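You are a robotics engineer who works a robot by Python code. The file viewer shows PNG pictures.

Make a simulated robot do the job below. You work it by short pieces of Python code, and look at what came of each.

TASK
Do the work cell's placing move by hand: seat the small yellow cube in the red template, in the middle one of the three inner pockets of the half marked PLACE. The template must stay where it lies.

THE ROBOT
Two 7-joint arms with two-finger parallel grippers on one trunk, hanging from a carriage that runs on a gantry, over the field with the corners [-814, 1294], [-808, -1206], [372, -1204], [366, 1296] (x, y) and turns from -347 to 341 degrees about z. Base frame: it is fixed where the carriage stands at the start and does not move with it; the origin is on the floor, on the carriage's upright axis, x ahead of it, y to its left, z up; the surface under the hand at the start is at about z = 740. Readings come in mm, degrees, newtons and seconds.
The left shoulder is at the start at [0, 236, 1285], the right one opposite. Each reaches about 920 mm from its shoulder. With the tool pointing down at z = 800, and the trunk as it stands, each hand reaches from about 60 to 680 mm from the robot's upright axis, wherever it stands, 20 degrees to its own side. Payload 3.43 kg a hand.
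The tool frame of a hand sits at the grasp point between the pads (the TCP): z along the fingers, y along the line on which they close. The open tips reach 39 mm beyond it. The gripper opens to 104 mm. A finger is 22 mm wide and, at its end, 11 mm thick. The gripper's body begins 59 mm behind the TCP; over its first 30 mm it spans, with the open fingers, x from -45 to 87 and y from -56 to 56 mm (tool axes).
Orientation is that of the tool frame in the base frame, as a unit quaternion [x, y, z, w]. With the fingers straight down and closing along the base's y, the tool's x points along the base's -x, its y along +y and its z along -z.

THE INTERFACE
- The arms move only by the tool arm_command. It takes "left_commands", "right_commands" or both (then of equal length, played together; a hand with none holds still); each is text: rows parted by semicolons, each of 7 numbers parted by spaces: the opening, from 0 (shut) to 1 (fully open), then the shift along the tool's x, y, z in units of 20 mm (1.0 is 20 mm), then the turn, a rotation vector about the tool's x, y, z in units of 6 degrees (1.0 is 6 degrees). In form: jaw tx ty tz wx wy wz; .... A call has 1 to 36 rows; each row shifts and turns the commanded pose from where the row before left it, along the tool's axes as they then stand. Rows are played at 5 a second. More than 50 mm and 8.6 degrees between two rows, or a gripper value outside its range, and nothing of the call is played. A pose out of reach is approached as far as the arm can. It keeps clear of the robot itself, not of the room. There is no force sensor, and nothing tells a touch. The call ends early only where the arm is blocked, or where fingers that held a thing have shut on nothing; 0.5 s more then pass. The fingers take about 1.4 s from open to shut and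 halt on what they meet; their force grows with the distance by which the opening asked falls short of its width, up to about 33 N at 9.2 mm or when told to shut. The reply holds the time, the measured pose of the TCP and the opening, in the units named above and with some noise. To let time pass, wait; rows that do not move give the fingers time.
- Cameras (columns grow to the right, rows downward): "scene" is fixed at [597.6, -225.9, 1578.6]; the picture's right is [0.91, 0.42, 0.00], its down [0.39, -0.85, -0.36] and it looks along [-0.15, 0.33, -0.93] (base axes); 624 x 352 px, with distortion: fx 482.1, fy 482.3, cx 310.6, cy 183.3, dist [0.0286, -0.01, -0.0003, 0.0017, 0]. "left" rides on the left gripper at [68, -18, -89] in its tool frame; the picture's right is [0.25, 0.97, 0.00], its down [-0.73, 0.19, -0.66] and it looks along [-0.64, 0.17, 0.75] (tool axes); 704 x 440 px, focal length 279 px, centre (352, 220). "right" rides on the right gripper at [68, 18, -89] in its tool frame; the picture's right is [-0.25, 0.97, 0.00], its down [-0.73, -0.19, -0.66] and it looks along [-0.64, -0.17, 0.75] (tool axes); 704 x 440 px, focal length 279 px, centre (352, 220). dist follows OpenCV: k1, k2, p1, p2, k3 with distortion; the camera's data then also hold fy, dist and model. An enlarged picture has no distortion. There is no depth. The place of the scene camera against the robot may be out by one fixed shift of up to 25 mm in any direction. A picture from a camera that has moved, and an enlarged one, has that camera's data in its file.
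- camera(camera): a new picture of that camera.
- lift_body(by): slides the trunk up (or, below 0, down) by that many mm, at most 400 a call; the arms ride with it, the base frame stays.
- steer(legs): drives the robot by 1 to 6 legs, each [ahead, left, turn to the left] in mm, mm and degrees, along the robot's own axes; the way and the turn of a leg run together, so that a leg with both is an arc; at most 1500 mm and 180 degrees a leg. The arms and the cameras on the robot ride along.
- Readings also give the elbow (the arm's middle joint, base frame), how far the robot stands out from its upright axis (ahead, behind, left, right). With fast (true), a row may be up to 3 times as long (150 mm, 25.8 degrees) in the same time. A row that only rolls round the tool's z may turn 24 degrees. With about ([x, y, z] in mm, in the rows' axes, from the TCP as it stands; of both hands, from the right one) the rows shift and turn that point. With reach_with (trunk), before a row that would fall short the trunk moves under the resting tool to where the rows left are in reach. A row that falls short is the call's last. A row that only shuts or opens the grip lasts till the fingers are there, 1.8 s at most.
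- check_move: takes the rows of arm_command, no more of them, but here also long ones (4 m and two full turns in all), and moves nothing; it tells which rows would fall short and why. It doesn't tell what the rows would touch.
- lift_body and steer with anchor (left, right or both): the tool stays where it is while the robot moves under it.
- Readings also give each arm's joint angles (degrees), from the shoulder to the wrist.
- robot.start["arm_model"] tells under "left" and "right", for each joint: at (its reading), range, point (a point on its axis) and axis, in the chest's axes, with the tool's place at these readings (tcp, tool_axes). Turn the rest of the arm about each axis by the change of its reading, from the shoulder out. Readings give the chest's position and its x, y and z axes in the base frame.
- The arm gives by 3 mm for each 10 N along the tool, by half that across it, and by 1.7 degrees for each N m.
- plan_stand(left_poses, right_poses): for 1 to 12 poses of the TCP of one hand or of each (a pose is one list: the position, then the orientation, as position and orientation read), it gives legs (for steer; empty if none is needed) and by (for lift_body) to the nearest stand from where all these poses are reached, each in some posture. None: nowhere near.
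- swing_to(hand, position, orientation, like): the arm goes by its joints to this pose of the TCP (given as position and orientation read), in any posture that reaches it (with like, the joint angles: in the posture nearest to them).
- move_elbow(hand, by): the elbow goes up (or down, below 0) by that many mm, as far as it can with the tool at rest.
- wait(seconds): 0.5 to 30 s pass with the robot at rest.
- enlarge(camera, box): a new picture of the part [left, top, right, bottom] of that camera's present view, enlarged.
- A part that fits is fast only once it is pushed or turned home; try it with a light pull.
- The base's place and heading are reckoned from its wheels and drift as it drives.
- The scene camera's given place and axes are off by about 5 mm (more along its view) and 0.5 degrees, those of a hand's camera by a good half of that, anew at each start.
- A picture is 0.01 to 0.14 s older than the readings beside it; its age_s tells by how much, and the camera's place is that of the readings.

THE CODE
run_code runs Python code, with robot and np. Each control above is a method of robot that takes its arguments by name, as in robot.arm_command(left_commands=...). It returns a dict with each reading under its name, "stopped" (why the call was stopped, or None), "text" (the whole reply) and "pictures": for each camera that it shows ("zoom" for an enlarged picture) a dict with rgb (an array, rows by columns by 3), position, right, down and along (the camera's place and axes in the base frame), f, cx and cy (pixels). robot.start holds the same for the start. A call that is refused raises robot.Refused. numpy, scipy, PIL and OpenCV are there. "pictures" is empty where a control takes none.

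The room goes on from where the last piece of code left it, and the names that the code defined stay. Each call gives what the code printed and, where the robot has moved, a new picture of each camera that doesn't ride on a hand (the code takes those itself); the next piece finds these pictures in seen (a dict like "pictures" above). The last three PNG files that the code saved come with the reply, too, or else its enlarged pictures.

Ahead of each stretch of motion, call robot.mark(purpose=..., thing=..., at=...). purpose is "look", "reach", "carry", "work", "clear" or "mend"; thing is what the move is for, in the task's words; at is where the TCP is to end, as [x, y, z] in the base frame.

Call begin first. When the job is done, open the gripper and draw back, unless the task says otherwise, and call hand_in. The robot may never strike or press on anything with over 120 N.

Request:
begin()

```text
The code runs in /workdir/runs/start0.
t: 0.0
left_position: [516.6, 188.6, 1087.2]
left_orientation: [0.0, 1.0, 0.0, 0.001]
left_gripper_width: 104.0
left_joint angles: [-5.2, 2.4, 86.9, 28.7, 105.8, 163.9, 111.1]
left_elbow: [167.8, 219.3, 1157.6]
right_position: [454.3, -144.3, 1051.1]
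right_orientation: [0.0, 1.0, 0.0, 0.0]
right_gripper_width: 104.0
right_joint angles: [-11.5, -18.9, 92.6, 44.3, 105.8, 163.9, 117.3]
right_elbow: [109.6, -215.9, 1121.4]
trunk travel left (down, up): [-378.0, 262.0]
robot x, y, heading: [-1.6, 1.1, -0.0]
stands out: [577.0, 127.0, 313.0, 319.0]
chest position: [0.5, 0.5, 1284.3]
chest axes: [[1.0, 0.0, 0.0], [0.0, 1.0, 0.0], [0.0, 0.0, 1.0]]
at 0 s; pictures: scene
```

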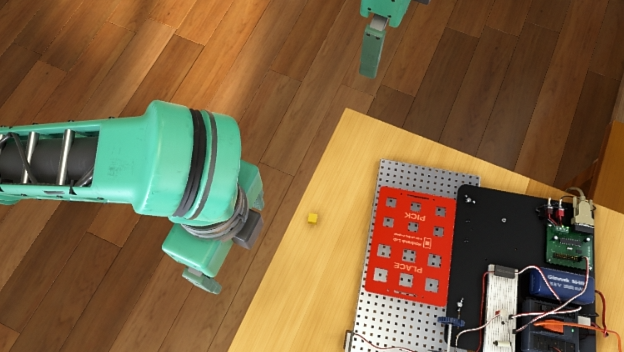

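```python
from PIL import Image
import cv2
print(robot.start.keys())
def save(p,name):
    Image.fromarray(np.asarray(p['rgb']).astype(np.uint8)).save(name)
def info(p):
    return {k:(v if k!='rgb' else v.shape) for k,v in p.items()}
r=robot.enlarge(camera='scene',box=[350,175,480,315]); z1=r['pictures']['zoom']; print(info(z1)); save(z1,'z1.png')
r=robot.camera(camera='left'); pl=r['pictures']['left']; print(info(pl)); save(pl,'l.png')
r=robot.camera(camera='right'); pr=r['pictures']['right']; print(info(pr)); save(pr,'r.png')
print(info(robot.start['pictures']['scene']))
print(robot.start['arm_model'])
```

```text
dict_keys(['stopped', 'text', 't', 'left_position', 'left_orientation', 'left_gripper_width', 'left_joint angles', 'left_elbow', 'right_position', 'right_orientation', 'right_gripper_width', 'right_joint angles', 'right_elbow', 'trunk travel left (down, up)', 'robot x, y, heading', 'stands out', 'chest position', 'chest axes', 'pictures', 'arm_model'])
{'position': array([ 597.6, -225.9, 1578.6]), 'right': array([0.9088, 0.4172, 0.    ]), 'down': array([ 0.3893, -0.8482, -0.3591]), 'along': array([-0.1498,  0.3264, -0.9333]), 'f': 1209.4, 'cx': 51.2, 'cy': 20.7, 'age_s': 0.041, 'rgb': (350, 624, 3)}
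{'position': array([ 448.7,  170.5, 1177.6]), 'right': array([-2.524e-01,  9.676e-01,  7.000e-04]), 'down': array([0.7297, 0.1899, 0.6568]), 'along': array([ 0.6354,  0.1663, -0.754 ]), 'f': 279.1, 'cx': 352.0, 'cy': 220.0, 'age_s': 0.05, 'rgb': (440, 704, 3)}
{'position': array([ 383.6, -126.5, 1139.5]), 'right': array([2.539e-01, 9.672e-01, 3.000e-04]), 'down': array([ 0.7291, -0.1916,  0.657 ]), 'along': array([ 0.6355, -0.1666, -0.7539]), 'f': 279.1, 'cx': 352.0, 'cy': 220.0, 'age_s': 0.036, 'rgb': (440, 704, 3)}
{'position': array([ 597.6, -225.9, 1578.6]), 'right': array([0.9088, 0.4172, 0.    ]), 'down': array([ 0.3893, -0.8482, -0.3591]), 'along': array([-0.1498,  0.3264, -0.9333]), 'f': 482.1, 'cx': 310.6, 'cy': 183.3, 'fy': 482.3, 'dist': array([ 0.0286, -0.01  , -0.0003,  0.0017,  0.    ]), 'model': 'radial', 'age_s': 0.041, 'rgb': (352, 624, 3)}
{'left': {'at': [-5.25, 2.42, 86.88, 28.75, 105.82, 163.86, 111.07], 'range': [[-107.0, 107.0], [-66.0, 124.0], [-26.0, 95.0], [2.0, 147.0], [-164.0, 164.0], [-164.0, 164.0], [-172.0, 172.0]], 'point': [[0.0, 235.9, 102.8], [0.0, 235.9, 0.0], [6.8, 235.3, -161.5], [168.3, 220.5, -126.0], [291.8, 209.1, -102.5], [516.8, 188.4, 17.9], [516.8, 188.4, -52.1]], 'axis': [[0.0, 0.0, 1.0], [-0.0915, -0.9958, 0.0], [-0.0915, -0.9958, 0.0], [-0.0915, -0.9958, 0.0], [-0.8789, 0.0807, -0.4701], [-0.808, 0.3113, 0.5002], [0.0, 0.0, 1.0]], 'slides': [False, False, False, False, False, False, False], 'tcp': [516.8, 188.4, -196.6], 'tool_axes': [[-1.0, 0.0001, 0.0], [0.0001, 1.0, 0.0], [0.0, 0.0, -1.0]]}, 'right': {'at': [-11.47, -18.92, 92.63, 44.32, 105.82, 163.86, 117.29], 'range': [[-107.0, 107.0], [-66.0, 124.0], [-26.0, 95.0], [2.0, 147.0], [-164.0, 164.0], [-164.0, 164.0], [-172.0, 172.0]], 'point': [[0.0, -235.9, 102.8], [0.0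, -235.9, 0.0], [-51.4, -246.3, -152.9], [111.1, -213.4, -162.3], [232.6, -188.7, -138.7], [454.1, -143.8, -18.4], [454.1, -143.8, -88.4]], 'axis': [[0.0, 0.0, -1.0], [0.1988, -0.98, 0.0], [0.1988, -0.98, 0.0], [0.1988, -0.98, 0.0], [0.865, 0.1755, 0.4701], [0.7695, 0.397, -0.5002], [0.0, -0.0001, -1.0]], 'slides': [False, False, False, False, False, False, False], 'tcp': [454.1, -143.8, -232.8], 'tool_axes': [[-1.0, 0.0, 0.0001], [0.0001, 1.0, -0.0001], [0.0, -0.0001, -1.0]]}}
at 0 s; pictures: z1.png, l.png, r.png
```

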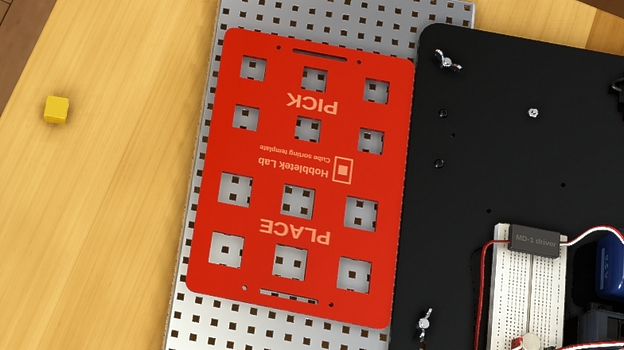

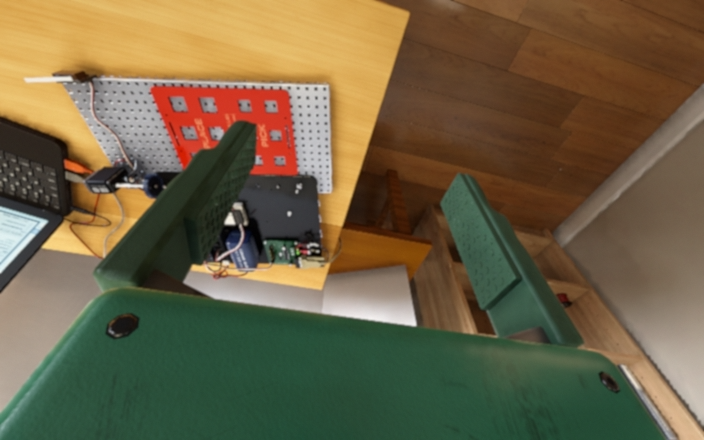

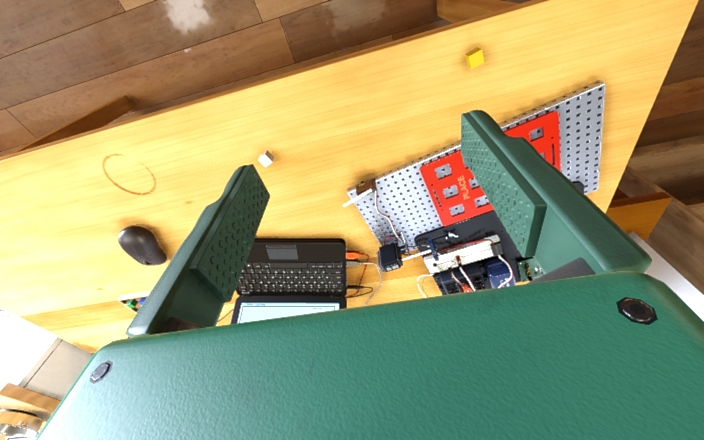

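```python
def zoom(cam,box,name=None):
    p=robot.enlarge(camera=cam,box=box)['pictures']['zoom']
    if name: save(p,name)
    print(info(p))
    return p
zc=zoom('scene',[283,201,343,235],'zc.png')
zp=zoom('scene',[360,231,460,287],'zp.png')
zr=zoom('right',[435,33,515,83],'zr.png')
```

```text
{'position': array([ 597.6, -225.9, 1578.6]), 'right': array([0.9088, 0.4172, 0.    ]), 'down': array([ 0.3893, -0.8482, -0.3591]), 'along': array([-0.1498,  0.3264, -0.9333]), 'f': 4964.3, 'cx': 287.5, 'cy': -182.0, 'age_s': 0.041, 'rgb': (350, 624, 3)}
{'position': array([ 597.6, -225.9, 1578.6]), 'right': array([0.9088, 0.4172, 0.    ]), 'down': array([ 0.3893, -0.8482, -0.3591]), 'along': array([-0.1498,  0.3264, -0.9333]), 'f': 3019.9, 'cx': -308.2, 'cy': -297.9, 'age_s': 0.041, 'rgb': (350, 624, 3)}
{'position': array([ 383.6, -126.5, 1139.5]), 'right': array([2.539e-01, 9.672e-01, 3.000e-04]), 'down': array([ 0.7291, -0.1916,  0.657 ]), 'along': array([ 0.6355, -0.1666, -0.7539]), 'f': 2456.0, 'cx': -730.4, 'cy': 1645.6, 'age_s': 0.036, 'rgb': (440, 704, 3)}
at 0 s; pictures: zc.png, zp.png, zr.png
```

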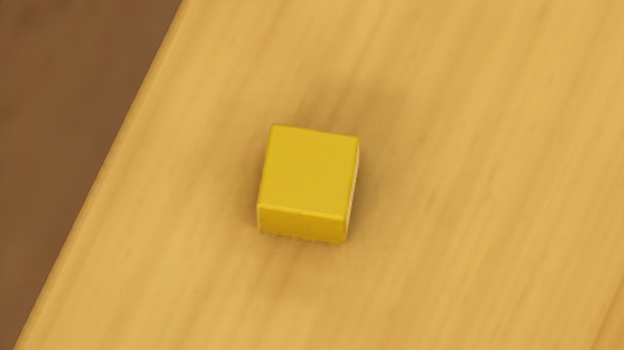

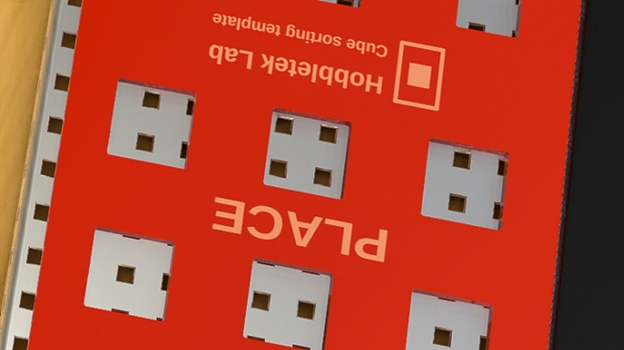

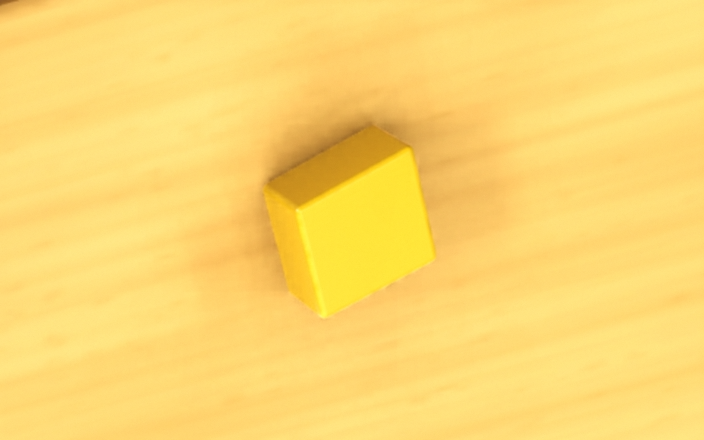

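```python
def ray(p,u,v):
    d=np.array(p['along'])+np.array(p['right'])*(u-p['cx'])/p['f']+np.array(p['down'])*(v-p['cy'])/p.get('fy',p['f'])
    return np.array(p['position'],float),d/np.linalg.norm(d)
def onz(p,u,v,z):
    o,d=ray(p,u,v); return o+d*(z-o[2])/d[2]
def proj(p,X):
    X=np.array(X,float)-p['position']; 
    M=np.array([p['right'],p['down'],p['along']]).T
    c=np.linalg.solve(M,X)
    return np.array([p['cx']+p['f']*c[0]/c[2],p['cy']+p.get('fy',p['f'])*c[1]/c[2]])
def tri(rs):
    A=np.zeros((3,3));b=np.zeros(3)
    for o,d in rs:
        M=np.eye(3)-np.outer(d,d);A+=M;b+=M@o
    X=np.linalg.solve(A,b)
    return X,[float(np.linalg.norm(np.cross(X-o,d))) for o,d in rs]
np.set_printoptions(precision=2,suppress=True)
for uv in [(273,124),(359,137),(346,219),(258,205)]: print('top',onz(zc,*uv,755))
for uv in [(258,232),(344,244)]: print('bot',onz(zc,*uv,740))
for uv in [(298,208),(412,146),(437,259),(324,319)]: print('R top',onz(zr,*uv,755))
for uv in [(264,185),(372,124),(289,291)]: print('R bot',onz(zr,*uv,740))
for uv in [(273,108),(352,121),(342,199),(263,185)]: print('pocket',onz(zp,*uv,755))
zl=zoom('left',[140,70,320,182],'zl.png')
zr2=zoom('right',[405,135,525,230],'zr2.png')
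zs=zoom('scene',[320,140,624,352],'zs.png')
```

```text
top [486.87   9.34 755.  ]
top [501.41  13.42 755.  ]
top [505.47  -0.98 755.  ]
top [490.63  -5.03 755.  ]
bot [490.75  -5.48 740.  ]
bot [505.36  -1.17 740.  ]
R top [490.01  -8.1  755.  ]
R top [486.28   6.76 755.  ]
R top [501.39  10.7  755.  ]
R top [505.22  -4.38 755.  ]
R bot [489.96  -8.19 740.  ]
R bot [486.07   6.43 740.  ]
R bot [504.85  -4.62 740.  ]
pocket [662.57  19.68 755.  ]
pocket [683.79  25.38 755.  ]
pocket [688.83   3.71 755.  ]
pocket [667.72  -1.71 755.  ]
{'position': array([ 448.7,  170.5, 1177.6]), 'right': array([-0.25,  0.97,  0.  ]), 'down': array([0.73, 0.19, 0.66]), 'along': array([ 0.64,  0.17, -0.75]), 'f': 1091.5, 'cx': 829.2, 'cy': 587.6, 'age_s': 0.05, 'rgb': (440, 704, 3)}
{'position': array([ 383.6, -126.5, 1139.5]), 'right': array([0.25, 0.97, 0.  ]), 'down': array([ 0.73, -0.19,  0.66]), 'along': array([ 0.64, -0.17, -0.75]), 'f': 1292.6, 'cx': -171.4, 'cy': 393.7, 'age_s': 0.036, 'rgb': (440, 704, 3)}
{'position': array([ 597.6, -225.9, 1578.6]), 'right': array([0.91, 0.42, 0.  ]), 'down': array([ 0.39, -0.85, -0.36]), 'along': array([-0.15,  0.33, -0.93]), 'f': 798.5, 'cx': 85.3, 'cy': 71.6, 'age_s': 0.041, 'rgb': (350, 624, 3)}
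at 0 s; pictures: zl.png, zr2.png, zs.png
```

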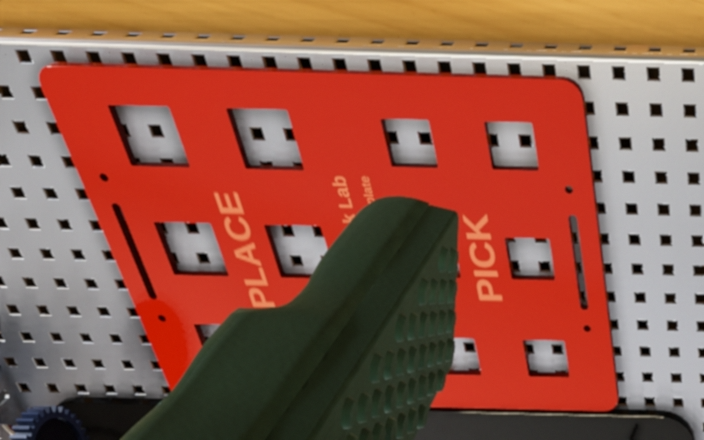

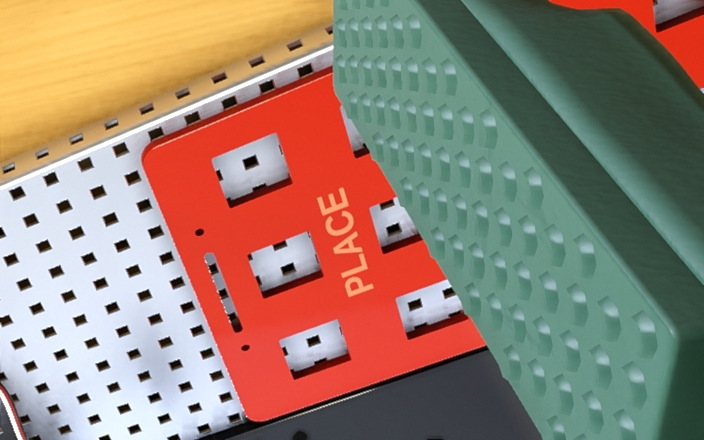

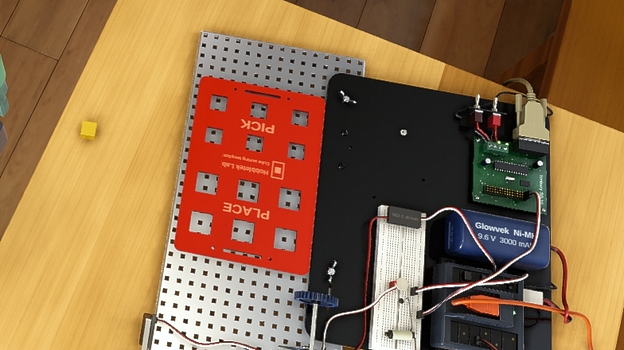

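```python
cs=[((84,305),(108,105),(211,158)),((95,228),(170,107),(279,132)),((174,243),(189,166),(292,180)),((164,321),(131,164),(229,207))]
for s,l,r in cs:
    print('LR',*tri([ray(zl,*l),ray(zr2,*r)]),' all',*tri([ray(zl,*l),ray(zr2,*r),ray(zp,*s)]))
for s,r in [((273,124),(412,146)),((359,137),(437,259)),((346,219),(324,319)),((258,205),(298,208))]:
    print(*tri([ray(zc,*s),ray(zr,*r)]))
from scipy.spatial.transform import Rotation as R
R0=R.from_quat([0,1,0,0])
def ori(yaw): return (R.from_euler('z',yaw,degrees=True)*R0)
for yaw in [15,-75,105]:
    q=list(ori(yaw).as_quat())
    ps=[[496,2,781]+q,[496,2,850]+q,[676,10,850]+q,[676,10,795]+q]
    for k in ['right_poses','left_poses']:
        print(yaw,k,robot.plan_stand(**{k:ps})['text'])
zq=zoom('scene',[395,246,425,266],'zq.png')
zl2=zoom('left',[160,88,224,128],'zl2.png')
zr3=zoom('right',[425,150,473,180],'zr3.png')
```

```text
LR [644.07 -57.56 748.31] [1.5517382733800626, 1.551738273380212]  all [638.06 -55.1  756.63] [3.9200986417830688, 3.714730987465971, 3.478553283972028]
LR [638.65 -34.66 749.49] [1.3574778293034708, 1.3574778293033753]  all [633.24 -33.33 756.52] [3.876895453529651, 2.760397869294808, 3.2968405381713874]
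LR [660.33 -30.66 748.55] [1.7077565929672562, 1.7077565929672414]  all [654.16 -28.89 756.49] [4.041831179228639, 3.5077335202926276, 3.395495822029287]
LR [665.71 -52.64 748.41] [1.2996619991531568, 1.299661999153204]  all [659.22 -50.19 756.86] [3.706517696590867, 3.8306041613228983, 3.4508027983991076]
[486.79   8.76 752.81] [1.1787073240925432, 1.178707324092506]
[501.56  12.32 754.22] [1.286551098922924, 1.2865510989230302]
[505.56  -2.34 753.88] [1.613180836421104, 1.613180836421093]
[490.55  -5.96 752.95] [1.4407377740278902, 1.440737774027771]
15 right_poses legs: [[225.0, 75.0, 0.0]]
by: 0.0
15 left_poses legs: [[225.0, -75.0, 0.0]]
by: 0.0
-75 right_poses legs: [[225.0, 75.0, 0.0]]
by: 0.0
-75 left_poses legs: [[225.0, -75.0, 0.0]]
by: 0.0
105 right_poses legs: [[225.0, 75.0, 0.0]]
by: 0.0
105 left_poses legs: [[225.0, -75.0, 0.0]]
by: 0.0
{'position': array([ 597.6, -225.9, 1578.6]), 'right': array([0.91, 0.42, 0.  ]), 'down': array([ 0.39, -0.85, -0.36]), 'along': array([-0.15,  0.33, -0.93]), 'f': 7401.4, 'cx': -1209.9, 'cy': -938.6, 'age_s': 0.041, 'rgb': (350, 624, 3)}
{'position': array([ 448.7,  170.5, 1177.6]), 'right': array([-0.25,  0.97,  0.  ]), 'down': array([0.73, 0.19, 0.66]), 'along': array([ 0.64,  0.17, -0.75]), 'f': 3069.9, 'cx': 2112.0, 'cy': 1452.0, 'age_s': 0.05, 'rgb': (440, 704, 3)}
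{'position': array([ 383.6, -126.5, 1139.5]), 'right': array([0.25, 0.97, 0.  ]), 'down': array([ 0.73, -0.19,  0.66]), 'along': array([ 0.64, -0.17, -0.75]), 'f': 4093.3, 'cx': -1070.7, 'cy': 1026.7, 'age_s': 0.036, 'rgb': (440, 704, 3)}
at 0 s; pictures: scene, zq.png, zl2.png, zr3.png
```

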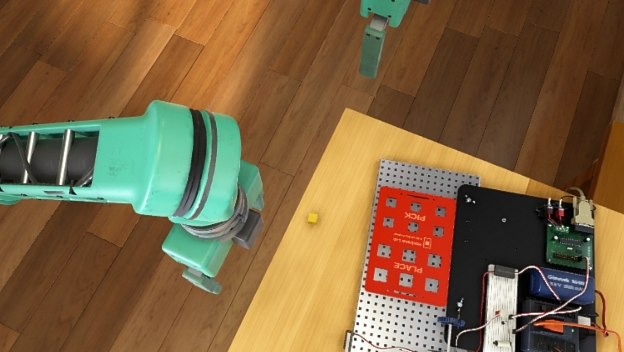

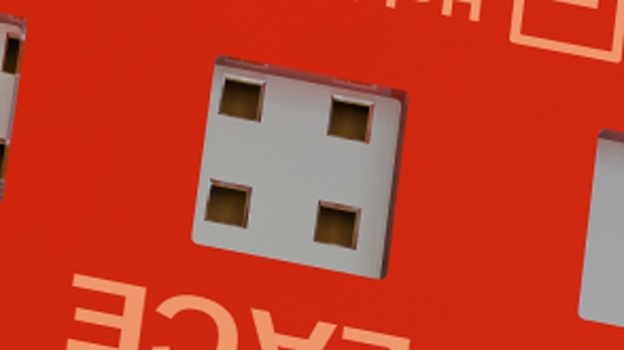

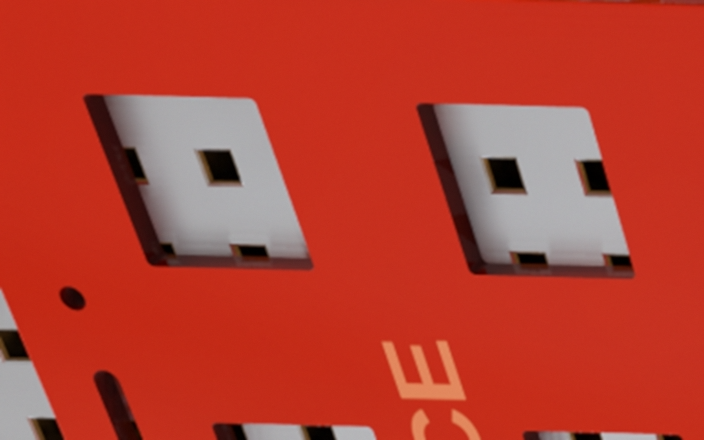

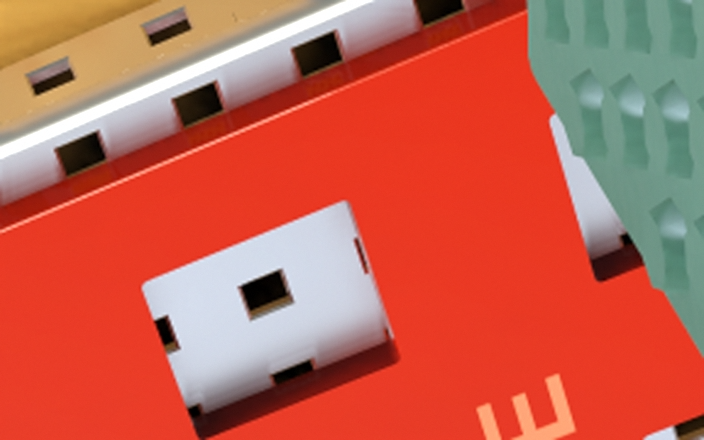

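```python
f1=zoom('right',[192,150,304,220],'f1.png')
f2=zoom('right',[432,100,544,170],'f2.png')
st=robot.camera(camera='right')
print(st['text'])
def pose(r,h='right'): return np.array(r[h+'_position'],float),R.from_quat(r[h+'_orientation'])
P,Q=pose(st)
def draw(p,pts,name,col=(255,0,255)):
    im=np.ascontiguousarray(p['rgb']).astype(np.uint8).copy()
    for X in pts:
        u,v=proj(p,X)
        if abs(u)<5000 and abs(v)<5000: cv2.circle(im,(int(round(u)),int(round(v))),2,col,-1)
    Image.fromarray(im).save(name)
tips=[P+Q.apply([x,y,z]) for x in(-11,0,11) for y in(-52,52,-63,63) for z in (39,)]
draw(f1,tips,'f1.png');draw(f2,tips,'f2.png')
f3=zoom('scene',[300,0,450,85],'f3.png')
```

```text
{'position': array([ 383.6, -126.5, 1139.5]), 'right': array([0.25, 0.97, 0.  ]), 'down': array([ 0.73, -0.19,  0.66]), 'along': array([ 0.64, -0.17, -0.75]), 'f': 1754.3, 'cx': 1005.7, 'cy': 440.0, 'age_s': 0.036, 'rgb': (440, 704, 3)}
{'position': array([ 383.6, -126.5, 1139.5]), 'right': array([0.25, 0.97, 0.  ]), 'down': array([ 0.73, -0.19,  0.66]), 'along': array([ 0.64, -0.17, -0.75]), 'f': 1754.3, 'cx': -502.9, 'cy': 754.3, 'age_s': 0.036, 'rgb': (440, 704, 3)}
taken
Traceback (most recent call last):
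  File "code5", line 6, in <module>
    P,Q=pose(st)
        ~~~~^^^^
  File "code5", line 5, in pose
    def pose(r,h='right'): return np.array(r[h+'_position'],float),R.from_quat(r[h+'_orientation'])
                                           ~^^^^^^^^^^^^^^^
KeyError: 'right_position'
at 0 s; pictures: f1.png, f2.png
```

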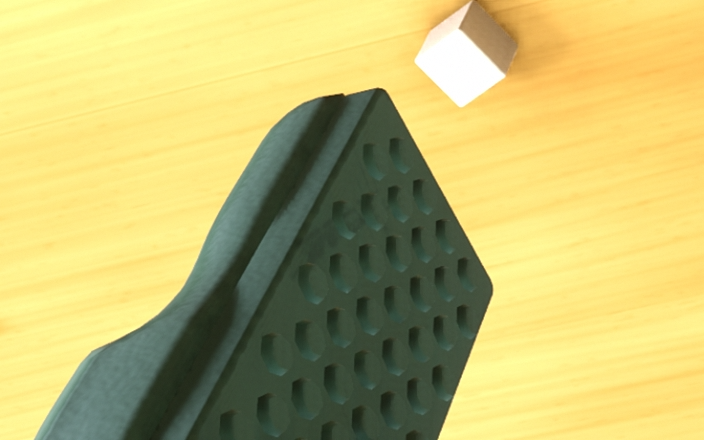

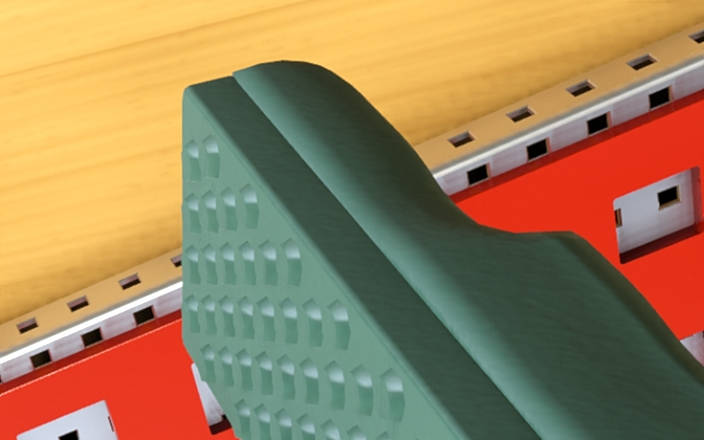

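```python
P,Q=pose(robot.start)
def draw(p,pts,name,col=(255,0,255)):
    im=np.ascontiguousarray(p['rgb']).astype(np.uint8).copy()
    for X in pts:
        u,v=proj(p,X)
        if abs(u)<5000 and abs(v)<5000: cv2.circle(im,(int(round(u)),int(round(v))),2,col,-1)
    Image.fromarray(im).save(name)
tips=[P+Q.apply([x,y,z]) for x in(-11,0,11) for y in(-52,52,-63,63) for z in (39,)]
draw(f1,tips,'f1.png');draw(f2,tips,'f2.png')
print('cam in tool',Q.inv().apply(f1['position']-P))
for p,uv,y in [(f1,(384,87),-52),(f1,(495,289),-52),(f2,(184,86),52),(f2,(182,335),52)]:
    o,d=ray(p,*uv); o=Q.inv().apply(o-P); d=Q.inv().apply(d)
    print(o+d*(y-o[1])/d[1])
f3=zoom('scene',[300,0,450,85],'f3.png')
```

```text
cam in tool [ 70.7  17.8 -88.4]
[ 11.57 -52.    42.99]
[ -9.96 -52.    42.66]
[15.86 52.   32.05]
[-3.93 52.   32.9 ]
{'position': array([ 597.6, -225.9, 1578.6]), 'right': array([0.91, 0.42, 0.  ]), 'down': array([ 0.39, -0.85, -0.36]), 'along': array([-0.15,  0.33, -0.93]), 'f': 1993.5, 'cx': 47.3, 'cy': 754.5, 'age_s': 0.041, 'rgb': (350, 624, 3)}
at 0 s; pictures: f1.png, f2.png, f3.png
```

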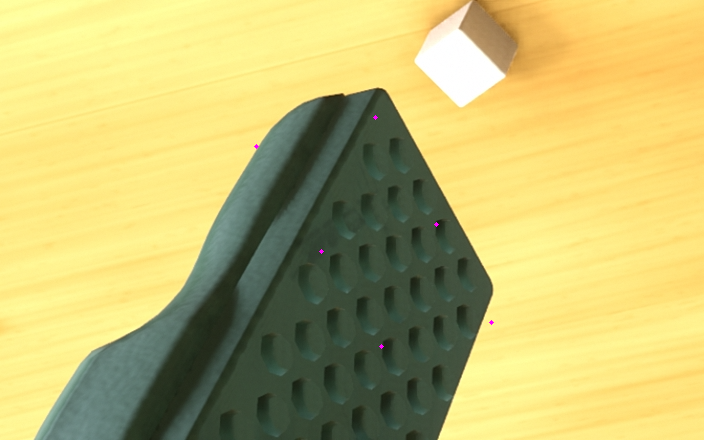

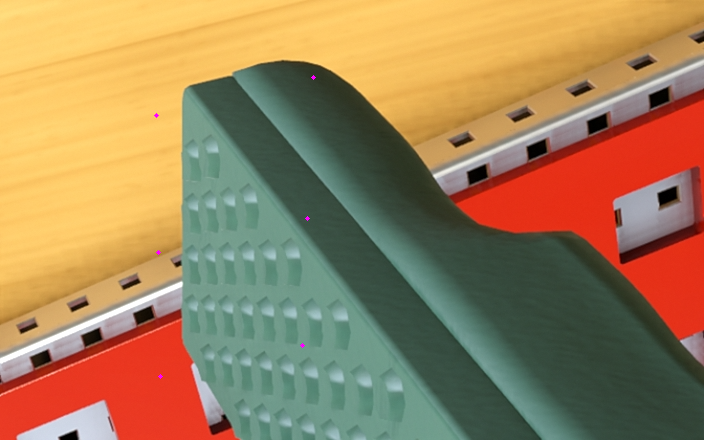

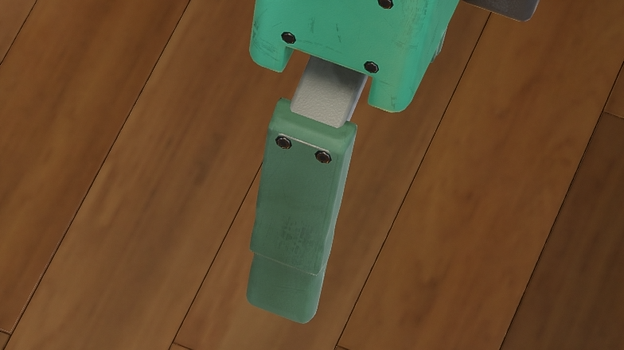

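```python
from scipy.optimize import least_squares
obs=[(f1,(384,87),1,-52),(f1,(495,289),-1,-52),(f2,(184,86),1,52),(f2,(182,335),-1,52)]
def res(x):
    o=[]
    for p,uv,s,y in obs:
        o+=list(proj(p,P+Q.apply(np.array([s*x[3],y,39])-x[:3]))-uv)
    return o
s=least_squares(res,[0,0,0,11]); print(s.x,s.fun)
robot.mark(purpose='reach',thing='small yellow cube',at=[496,2,785])
r=robot.steer(legs=[[75,15,15]]); print(r['text'])
rA=r
pA=robot.camera(camera='right')['pictures']['right']; save(pA,'r.png'); print(info(pA))
P,Q=pose(r); print(Q.inv().apply(pA['position']-P))
```

```text
[-2.54 -1.88 -0.2  10.37] [ 0.7   4.23  0.35 -0.11 -2.14 -3.56  1.38 -0.07]
t: 1.5
left_position: [522.9, 338.9, 1088.4]
left_orientation: [-0.129, 0.992, 0.0, 0.0]
left_gripper_width: 104.0
left_joint angles: [-5.2, 2.4, 86.9, 28.8, 105.8, 163.9, 111.1]
left_elbow: [179.6, 282.4, 1160.1]
right_position: [548.0, 2.4, 1052.8]
right_orientation: [-0.128, 0.992, 0.0, 0.0]
right_gripper_width: 104.0
right_joint angles: [-11.5, -18.9, 92.6, 44.3, 105.8, 163.9, 117.3]
right_elbow: [234.4, -154.9, 1120.7]
trunk travel left (down, up): [-378.0, 262.0]
robot x, y, heading: [70.0, 25.3, 14.9]
stands out: [577.0, 126.0, 313.0, 319.0]
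chest position: [72.2, 24.0, 1284.1]
chest axes: [[0.9666, 0.2562, 0.0002], [-0.2562, 0.9666, 0.0002], [-0.0002, -0.0002, 1.0]]
{'position': array([ 477.1,    1.6, 1140.3]), 'right': array([-0.,  1.,  0.]), 'down': array([0.75, 0.  , 0.66]), 'along': array([ 0.66,  0.  , -0.75]), 'f': 279.1, 'cx': 352.0, 'cy': 220.0, 'age_s': 0.033, 'rgb': (440, 704, 3)}
[ 68.78  17.22 -87.5 ]
at 2 s; pictures: scene, r.png
```

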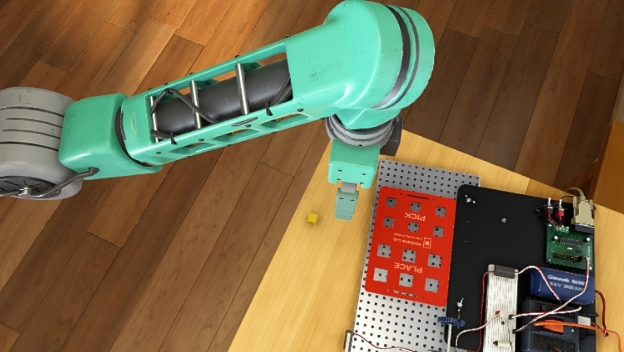

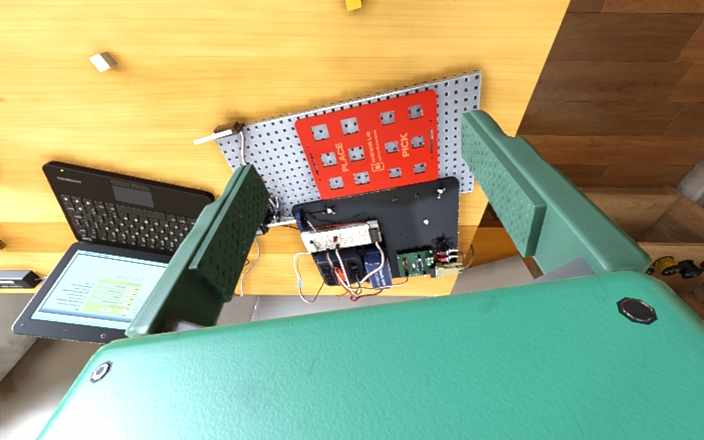

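```python
zA=zoom('right',[270,85,462,205],'zA.png')
zA2=zoom('right',[329,133,385,168],'zA2.png')
zA3=zoom('right',[325,0,381,35],'zA3.png')
```

```text
{'position': array([ 477.1,    1.6, 1140.3]), 'right': array([-0.,  1.,  0.]), 'down': array([0.75, 0.  , 0.66]), 'along': array([ 0.66,  0.  , -0.75]), 'f': 1023.3, 'cx': 300.7, 'cy': 495.0, 'age_s': 0.033, 'rgb': (440, 704, 3)}
{'position': array([ 477.1,    1.6, 1140.3]), 'right': array([-0.,  1.,  0.]), 'down': array([0.75, 0.  , 0.66]), 'along': array([ 0.66,  0.  , -0.75]), 'f': 3508.5, 'cx': 289.1, 'cy': 1093.7, 'age_s': 0.033, 'rgb': (440, 704, 3)}
{'position': array([ 477.1,    1.6, 1140.3]), 'right': array([-0.,  1.,  0.]), 'down': array([0.75, 0.  , 0.66]), 'along': array([ 0.66,  0.  , -0.75]), 'f': 3508.5, 'cx': 339.4, 'cy': 2765.7, 'age_s': 0.033, 'rgb': (440, 704, 3)}
at 2 s; pictures: zA.png, zA2.png, zA3.png
```

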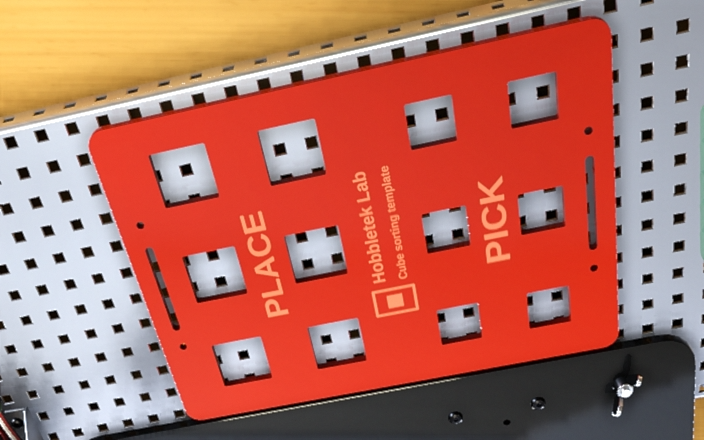

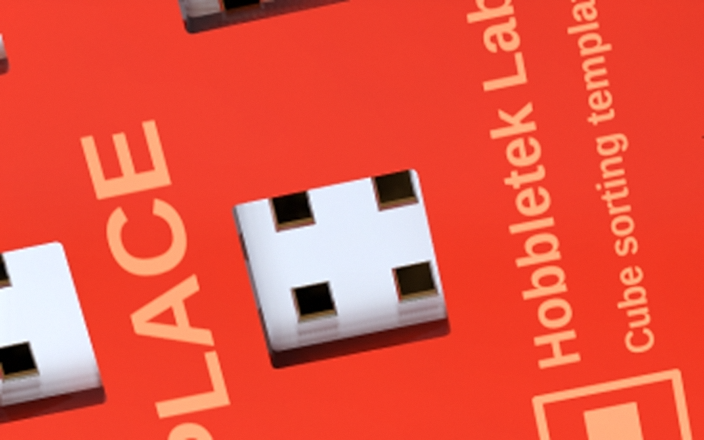

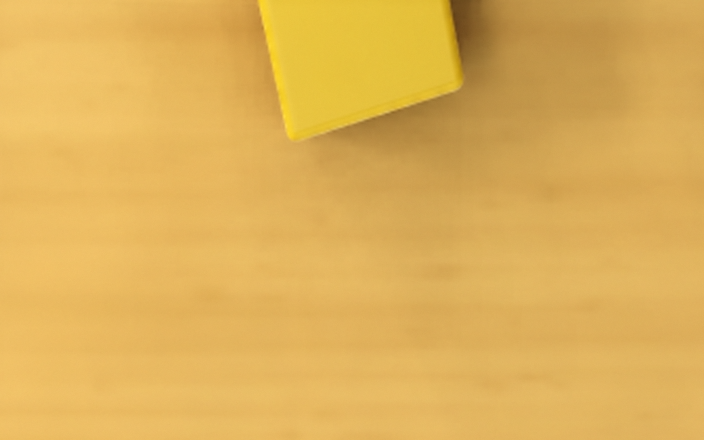

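```python
dcam=np.array([-2.54,-1.88,-0.2])
off=Q.apply(dcam)
pc=np.array([onz(zA2,*uv,755.5) for uv in [(232,205),(416,167),(452,333),(271,370)]])+off
print(pc,pc.mean(0),[np.linalg.norm(pc[i]-pc[i-1]) for i in range(4)],[np.degrees(np.arctan2(*(pc[i]-pc[i-1])[1::-1]))%90 for i in range(4)])
cc=np.array([onz(zA3,*uv,755) for uv in [(289,143),(465,88)]])+off
print(cc,np.linalg.norm(cc[1]-cc[0]),np.degrees(np.arctan2(*(cc[1]-cc[0])[1::-1]))%90)
print('cube',cc.mean(0)-7.6*np.array([np.cos(.26),np.sin(.26),0]))
def rows_to(P,Q,wps,j0,j1,step=35,ease=True):
    # straight, eased path from the pose (P,Q) to wps=(position,rotation)
    Pt,Qt=wps; Pt=np.array(Pt,float)
    rv=(Q.inv()*Qt).as_rotvec()
    n=int(max(1,np.ceil(np.linalg.norm(Pt-P)/step*(1.57 if ease else 1)),np.ceil(np.degrees(np.linalg.norm(rv))/5)))
    s=np.linspace(0,1,n+1)
    if ease: s=(1-np.cos(np.pi*s))/2
    out=[]
    for i in range(n):
        Qi=Q*R.from_rotvec(rv*s[i]); ds=s[i+1]-s[i]
        t=Qi.inv().apply((Pt-P)*ds)/20; w=np.degrees(rv*ds)/6
        out.append([j0+(j1-j0)*(i+1)/n,*t,*w])
    return out
def txt(rows): return '; '.join(' '.join('%.4f'%x for x in r) for r in rows)
rw=rows_to(P,Q,([497,1,835],ori(15)),1,0.38)
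print(robot.check_move(right_commands=txt(rw))['text'])
print(robot.check_move(right_commands=txt(rw+rows_to(np.array([497,1,835.]),ori(15),([682,10,795],ori(15)),.38,.38)))['text'])
```

```text
[[674.5   -5.62 755.7 ]
 [669.56  16.17 755.7 ]
 [691.42  21.16 755.7 ]
 [696.58  -0.97 755.7 ]] [683.02   7.69 755.7 ] [np.float64(22.55724192200059), np.float64(22.33998811422706), np.float64(22.42988016942878), np.float64(22.728412887738795)] [np.float64(11.880188295487017), np.float64(12.795096418159616), np.float64(12.866368996097668), np.float64(13.108956895042724)]
[[508.64  -3.81 755.2 ]
 [504.72  11.61 755.2 ]] 15.90812861172112 14.24623583937273
cube [499.34   1.95 755.2 ]
every row is in reach
every row is in reach
at 2 s; pictures: scene
```

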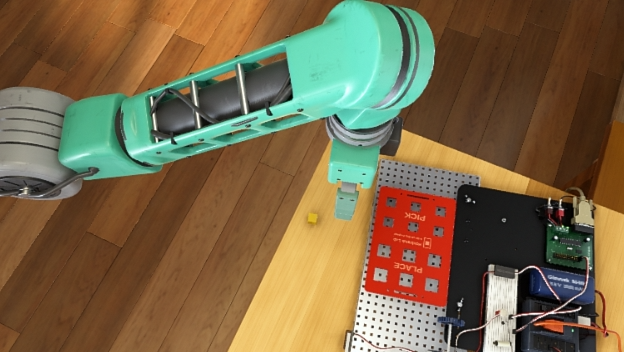

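```python
robot.mark(purpose='reach',thing='small yellow cube',at=[499,2,785])
rw=rows_to(P,Q,([499,2,825],ori(14.5)),1,0.38)
r=robot.arm_command(right_commands=txt(rw)); print(r['text']); rB=r
P,Q=pose(r)
pB=robot.camera(camera='right')['pictures']['right']; save(pB,'r.png'); print(Q.inv().apply(pB['position']-P))
zB=zoom('right',[272,70,432,170],'zB.png')
sB=zoom('scene',[263,180,363,236],'sB.png')
```

```text
t: 4.1
left_position: [522.9, 339.0, 1088.2]
left_orientation: [-0.13, 0.992, 0.0, 0.0]
left_gripper_width: 104.0
left_joint angles: [-5.2, 2.7, 87.5, 27.9, 105.5, 164.2, 110.7]
left_elbow: [177.4, 281.9, 1158.0]
right_position: [499.4, 2.8, 825.3]
right_orientation: [-0.128, 0.992, -0.001, -0.001]
right_gripper_width: 39.9
right_joint angles: [-14.4, -24.8, 54.0, 70.7, 136.4, 124.4, 151.0]
right_elbow: [170.3, -182.1, 1012.3]
right joints allow a turn about the tool's z of: [20.0, -330.0]
trunk travel left (down, up): [-378.0, 262.0]
robot x, y, heading: [70.3, 25.4, 15.0]
stands out: [576.0, 147.0, 313.0, 322.0]
chest position: [71.2, 24.6, 1281.9]
chest axes: [[0.9665, 0.2566, 0.0], [-0.2566, 0.9665, 0.0], [0.0, 0.0, 1.0]]
[ 68.45  16.31 -88.08]
{'position': array([429.2,   1.4, 913.5]), 'right': array([-0.,  1., -0.]), 'down': array([0.75, 0.  , 0.66]), 'along': array([ 0.66,  0.  , -0.75]), 'f': 1228.0, 'cx': 352.0, 'cy': 660.0, 'age_s': 0.032, 'rgb': (440, 704, 3)}
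{'position': array([ 597.6, -225.9, 1578.6]), 'right': array([0.91, 0.42, 0.  ]), 'down': array([ 0.39, -0.85, -0.36]), 'along': array([-0.15,  0.33, -0.93]), 'f': 3009.7, 'cx': 297.2, 'cy': 20.9, 'age_s': 0.038, 'rgb': (350, 624, 3)}
at 4 s; pictures: scene, r.png, zB.png, sB.png
```

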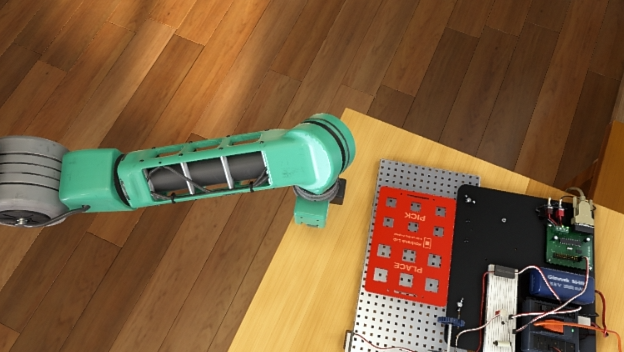

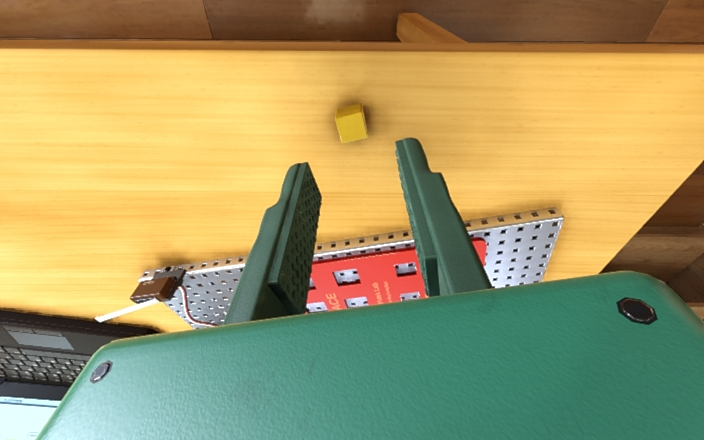

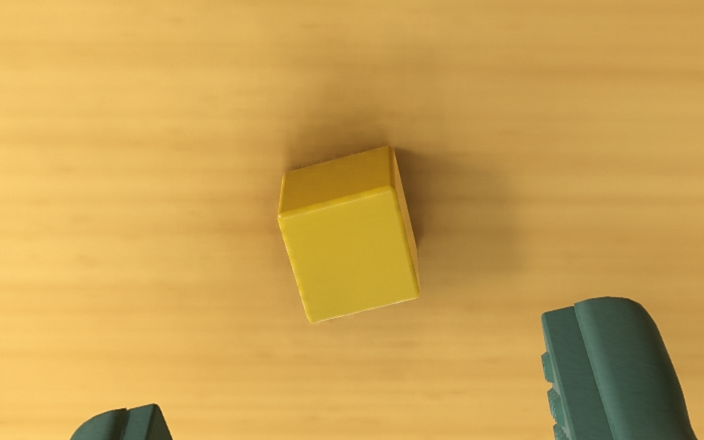

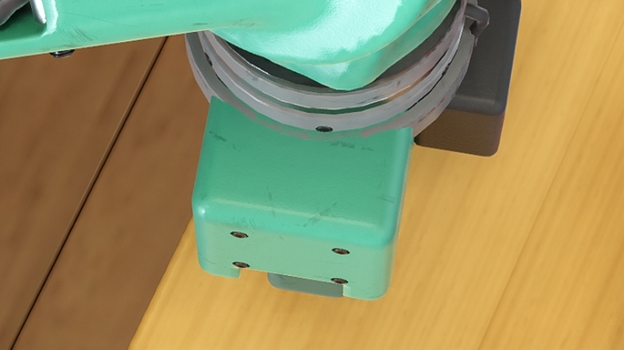

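```python
zB1=zoom('right',[316,99,388,144],'zB1.png')
zB2=zoom('right',[310,258,400,314],'zB2.png')
zB3=zoom('right',[280,125,424,215],'zB3.png')
```

```text
{'position': array([429.2,   1.4, 913.5]), 'right': array([-0.,  1., -0.]), 'down': array([0.75, 0.  , 0.66]), 'along': array([ 0.66,  0.  , -0.75]), 'f': 2728.8, 'cx': 352.0, 'cy': 1183.1, 'age_s': 0.032, 'rgb': (440, 704, 3)}
{'position': array([429.2,   1.4, 913.5]), 'right': array([-0.,  1., -0.]), 'down': array([0.75, 0.  , 0.66]), 'along': array([ 0.66,  0.  , -0.75]), 'f': 2183.1, 'cx': 328.5, 'cy': -296.3, 'age_s': 0.032, 'rgb': (440, 704, 3)}
{'position': array([429.2,   1.4, 913.5]), 'right': array([-0.,  1., -0.]), 'down': array([0.75, 0.  , 0.66]), 'along': array([ 0.66,  0.  , -0.75]), 'f': 1364.4, 'cx': 352.0, 'cy': 464.4, 'age_s': 0.032, 'rgb': (440, 704, 3)}
at 4 s; pictures: zB1.png, zB2.png, zB3.png
```

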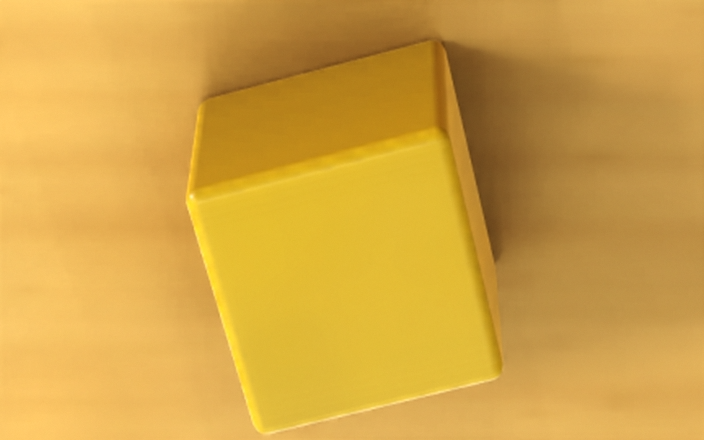

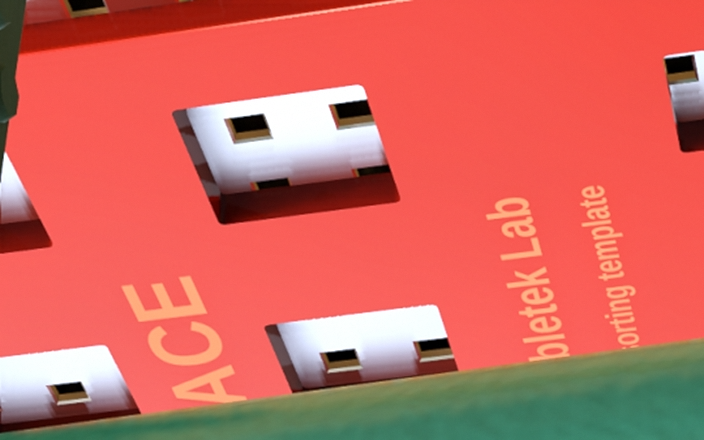

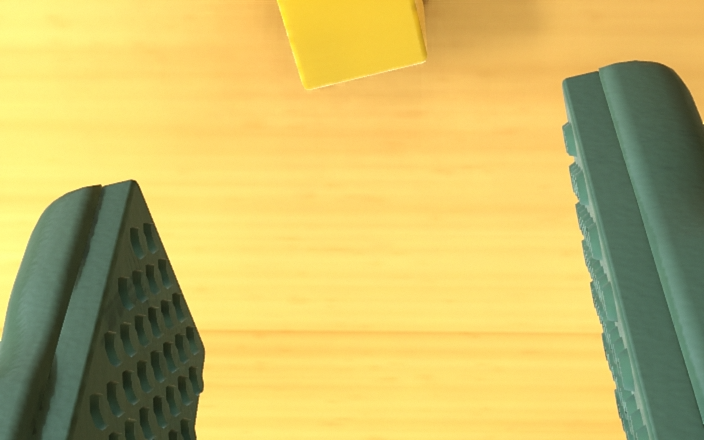

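```python
CT=np.array([68.2,15.9,-88.6])
AX=dict(right=np.array([-0.2535,0.9673,0]),down=np.array([-0.7293,-0.1911,-0.657]),along=np.array([-0.6355,-0.1665,0.7539]))
def tcam(p):
    q=dict(p); q.update(AX); q['position']=CT; return q
def wcam(p,P):
    # camera with the fitted mount; the TCP is the mean of both readings
    Qc=R.align_vectors([p[k] for k in AX],[AX[k] for k in AX])[0]
    Pc=p['position']-Qc.apply([68,18,-89])
    q=dict(p); q['position']=(Pc+P)/2+Qc.apply(CT); q['P']=(Pc+P)/2; q['Q']=Qc; return q
for uv in [(136,179),(205,350),(562,78)]: print('tip',onz(tcam(zB3),*uv,39))
PA,_=pose(rA);PB,_=pose(rB)
a2,a3,a=[wcam(z,PA) for z in (zA2,zA3,zA)]; b1,b2=[wcam(z,PB) for z in (zB1,zB2)]
print(a['P'],b1['P'],(b1['Q']*R0.inv()).as_euler('xyz',degrees=True),(a['Q']*R0.inv()).as_euler('xyz',degrees=True))
for u,v in [((289,143),(257,438)),((465,88),(505,377))]: print('cube',*tri([ray(a3,*u),ray(b1,*v)]))
for u,v in [((232,205),(263,324)),((416,167),(438,303))]: print('pocket',*tri([ray(a2,*u),ray(b2,*v)]))
for u,v in [((258,129),(170,110)),((317,117),(363,83)),((327,173),(402,202)),((270,185),(219,225))]: print('pocket1',*tri([ray(a,*u),ray(b2,*v)]))
cobs=[((186,198),(-1,-1,1)),((446,130),(-1,1,1)),((505,377),(1,1,1)),((257,438),(1,-1,1)),((198,100),(-1,-1,-1)),((443,37),(-1,1,-1))]
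for zt in (738,740,742):
    def res(x):
        o=[]
        for uv,c in cobs:
            X=np.array([x[0],x[1],zt+x[3]/2])+R.from_euler('z',x[2],degrees=True).apply(np.array(c)*x[3]/2)
            o+=list(proj(b1,X)-uv)
        return o
    s=least_squares(res,[499,2,15,15]); print(zt,s.x,np.abs(s.fun).max())
```

```text
tip [  4.81 -24.14  39.  ]
tip [-18.08 -24.27  39.  ]
tip [ 4.67 20.85 39.  ]
[ 547.68    2.04 1052.02] [499.42   2.13 824.86] [-0.02  0.07 14.93] [ 0.03  0.04 14.87]
cube [506.41  -5.05 754.16] [0.682181701877894, 0.6821817018778948]
cube [502.64  10.4  753.26] [0.7297917932003174, 0.7297917932003285]
pocket [672.74  -6.82 754.84] [0.6433665495881289, 0.6433665495881387]
pocket [667.77  15.2  754.94] [0.46130382824610666, 0.4613038282461117]
pocket1 [628.05 -16.54 756.02] [0.8131296806923332, 0.8131296806923328]
pocket1 [623.65   5.62 755.55] [1.0133402662983797, 1.0133402662983793]
pocket1 [645.56  10.21 755.76] [0.6314509140170033, 0.6314509140169992]
pocket1 [650.62 -11.99 755.53] [0.4404282672469381, 0.44042826724695266]
738 [496.93  -0.    14.61  15.79] 2.5198650864821843
740 [496.16  -0.    14.61  15.61] 2.519865213134608
742 [495.39  -0.    14.61  15.43] 2.519864888088989
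at 4 s; pictures: none, as the robot has not moved
```

```python
X=onz(b2,310,214,755.7)
for dz in (3,4,5): print(dz,proj(b2,X-[0,0,dz]))
robot.mark(purpose='reach',thing='small yellow cube',at=[496.2,0,770.5])
Pc,Qc=b1['P'],b1['Q']
rw=rows_to(Pc,Qc,([496.2,0,770.5],ori(14.6)),0.38,0.26,step=18)
for x in rw: x[0]=0.26
r=robot.arm_command(right_commands=txt(rw)); print(r['text']); rC=r
P,Q=pose(r)
zC=zoom('right',[292,125,412,200],'zC.png'); c1=wcam(zC,P); print(c1['P'])
```

```text
3 [310.17 193.41]
4 [310.23 186.62]
5 [310.29 179.87]
t: 5.5
left_position: [522.9, 339.1, 1088.2]
left_orientation: [-0.13, 0.992, 0.0, 0.0]
left_gripper_width: 104.0
left_joint angles: [-5.2, 2.5, 86.9, 28.7, 105.8, 163.9, 111.0]
left_elbow: [177.4, 283.7, 1158.1]
right_position: [496.1, -0.9, 770.8]
right_orientation: [-0.124, 0.992, -0.001, 0.003]
right_gripper_width: 26.7
right_joint angles: [-14.3, -23.2, 47.6, 68.4, 142.7, 113.1, 157.8]
right_elbow: [165.5, -187.7, 1002.5]
right joints allow a turn about the tool's z of: [10.0, -330.0]
trunk travel left (down, up): [-378.0, 262.0]
robot x, y, heading: [70.3, 25.4, 15.0]
stands out: [577.0, 141.0, 313.0, 322.0]
chest position: [72.4, 23.6, 1284.6]
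chest axes: [[0.9665, 0.2566, 0.0], [-0.2566, 0.9665, 0.0], [0.0, 0.0, 1.0]]
{'position': array([424.4,  -0.4, 858.6]), 'right': array([0.01, 1.  , 0.  ]), 'down': array([ 0.75, -0.01,  0.66]), 'along': array([ 0.66, -0.  , -0.75]), 'f': 1637.3, 'cx': 352.0, 'cy': 557.3, 'age_s': 0.05, 'rgb': (440, 704, 3)}
[495.62  -0.9  770.36]
at 6 s; pictures: scene, zC.png
```

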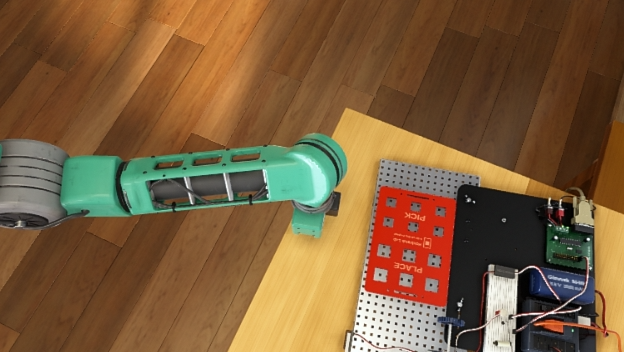

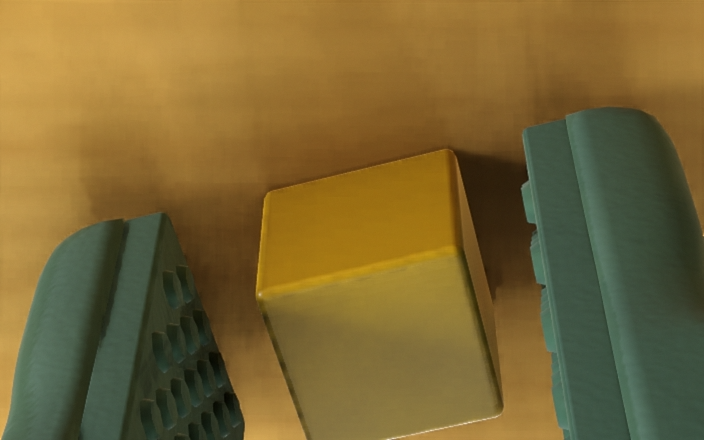

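```python
tc=tcam(zC)
def onx(p,u,v,x):
    o,d=ray(p,u,v); return o+d*(x-o[0])/d[0]
for uv,x in [((165,210),10.37),((522,128),10.37),((245,418),-10.37)]: print('tip',onx(tc,*uv,x))
cobs2=[((255,298),(-1,-1,1)),((462,245),(-1,1,1)),((506,415),(1,1,1)),((263,192),(-1,-1,-1)),((455,146),(-1,1,-1))]
def res(x):
    o=[]
    for cam,ob in ((b1,cobs),(c1,cobs2)):
        for uv,c in ob:
            X=np.array([x[0],x[1],x[4]+x[3]/2])+R.from_euler('z',x[2],degrees=True).apply(np.array(c)*x[3]/2)
            if cam is c1: X=X+[x[5],x[6],0]
            o+=list(proj(cam,X)-uv)
    return o+[x[5]*2,x[6]*2]
s=least_squares(res,[496,0,15,15,740,0,0]); print(s.x,np.abs(s.fun).max())
def fit_tool(p,ob,size):
    def res(x):
        o=[]
        for uv,c in ob:
            X=x[:3]+R.from_rotvec(np.radians(x[3:6])).apply(np.array(c)*[-1,1,-1]*size/2)
            o+=list(proj(tcam(p),X)-uv)
        return o
    s=least_squares(res,[0,0,23,0,0,0]); return s.x,np.abs(s.fun).max()
for size in (15,15.3,15.6,16): print(size,fit_tool(zC,cobs2,size))
```

```text
tip [ 10.37 -14.36  25.72]
tip [10.37 13.94 25.21]
tip [-10.37 -14.22  25.65]
[496.5    0.    14.75  15.69 739.12  -0.22  -0.3 ] 2.7703439916479056
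15 (array([ 2.45,  1.16, 18.28, -0.19, -0.05, -0.89]), np.float64(2.3987506996741104))
15.3 (array([ 1.13,  0.87, 20.42, -0.19, -0.05, -0.89]), np.float64(2.398749203910654))
15.6 (array([-0.18,  0.57, 22.55, -0.19, -0.05, -0.89]), np.float64(2.3987424290073704))
16 (array([-1.94,  0.18, 25.4 , -0.19, -0.05, -0.89]), np.float64(2.3987510696123877))
at 6 s; pictures: none, as the robot has not moved
```

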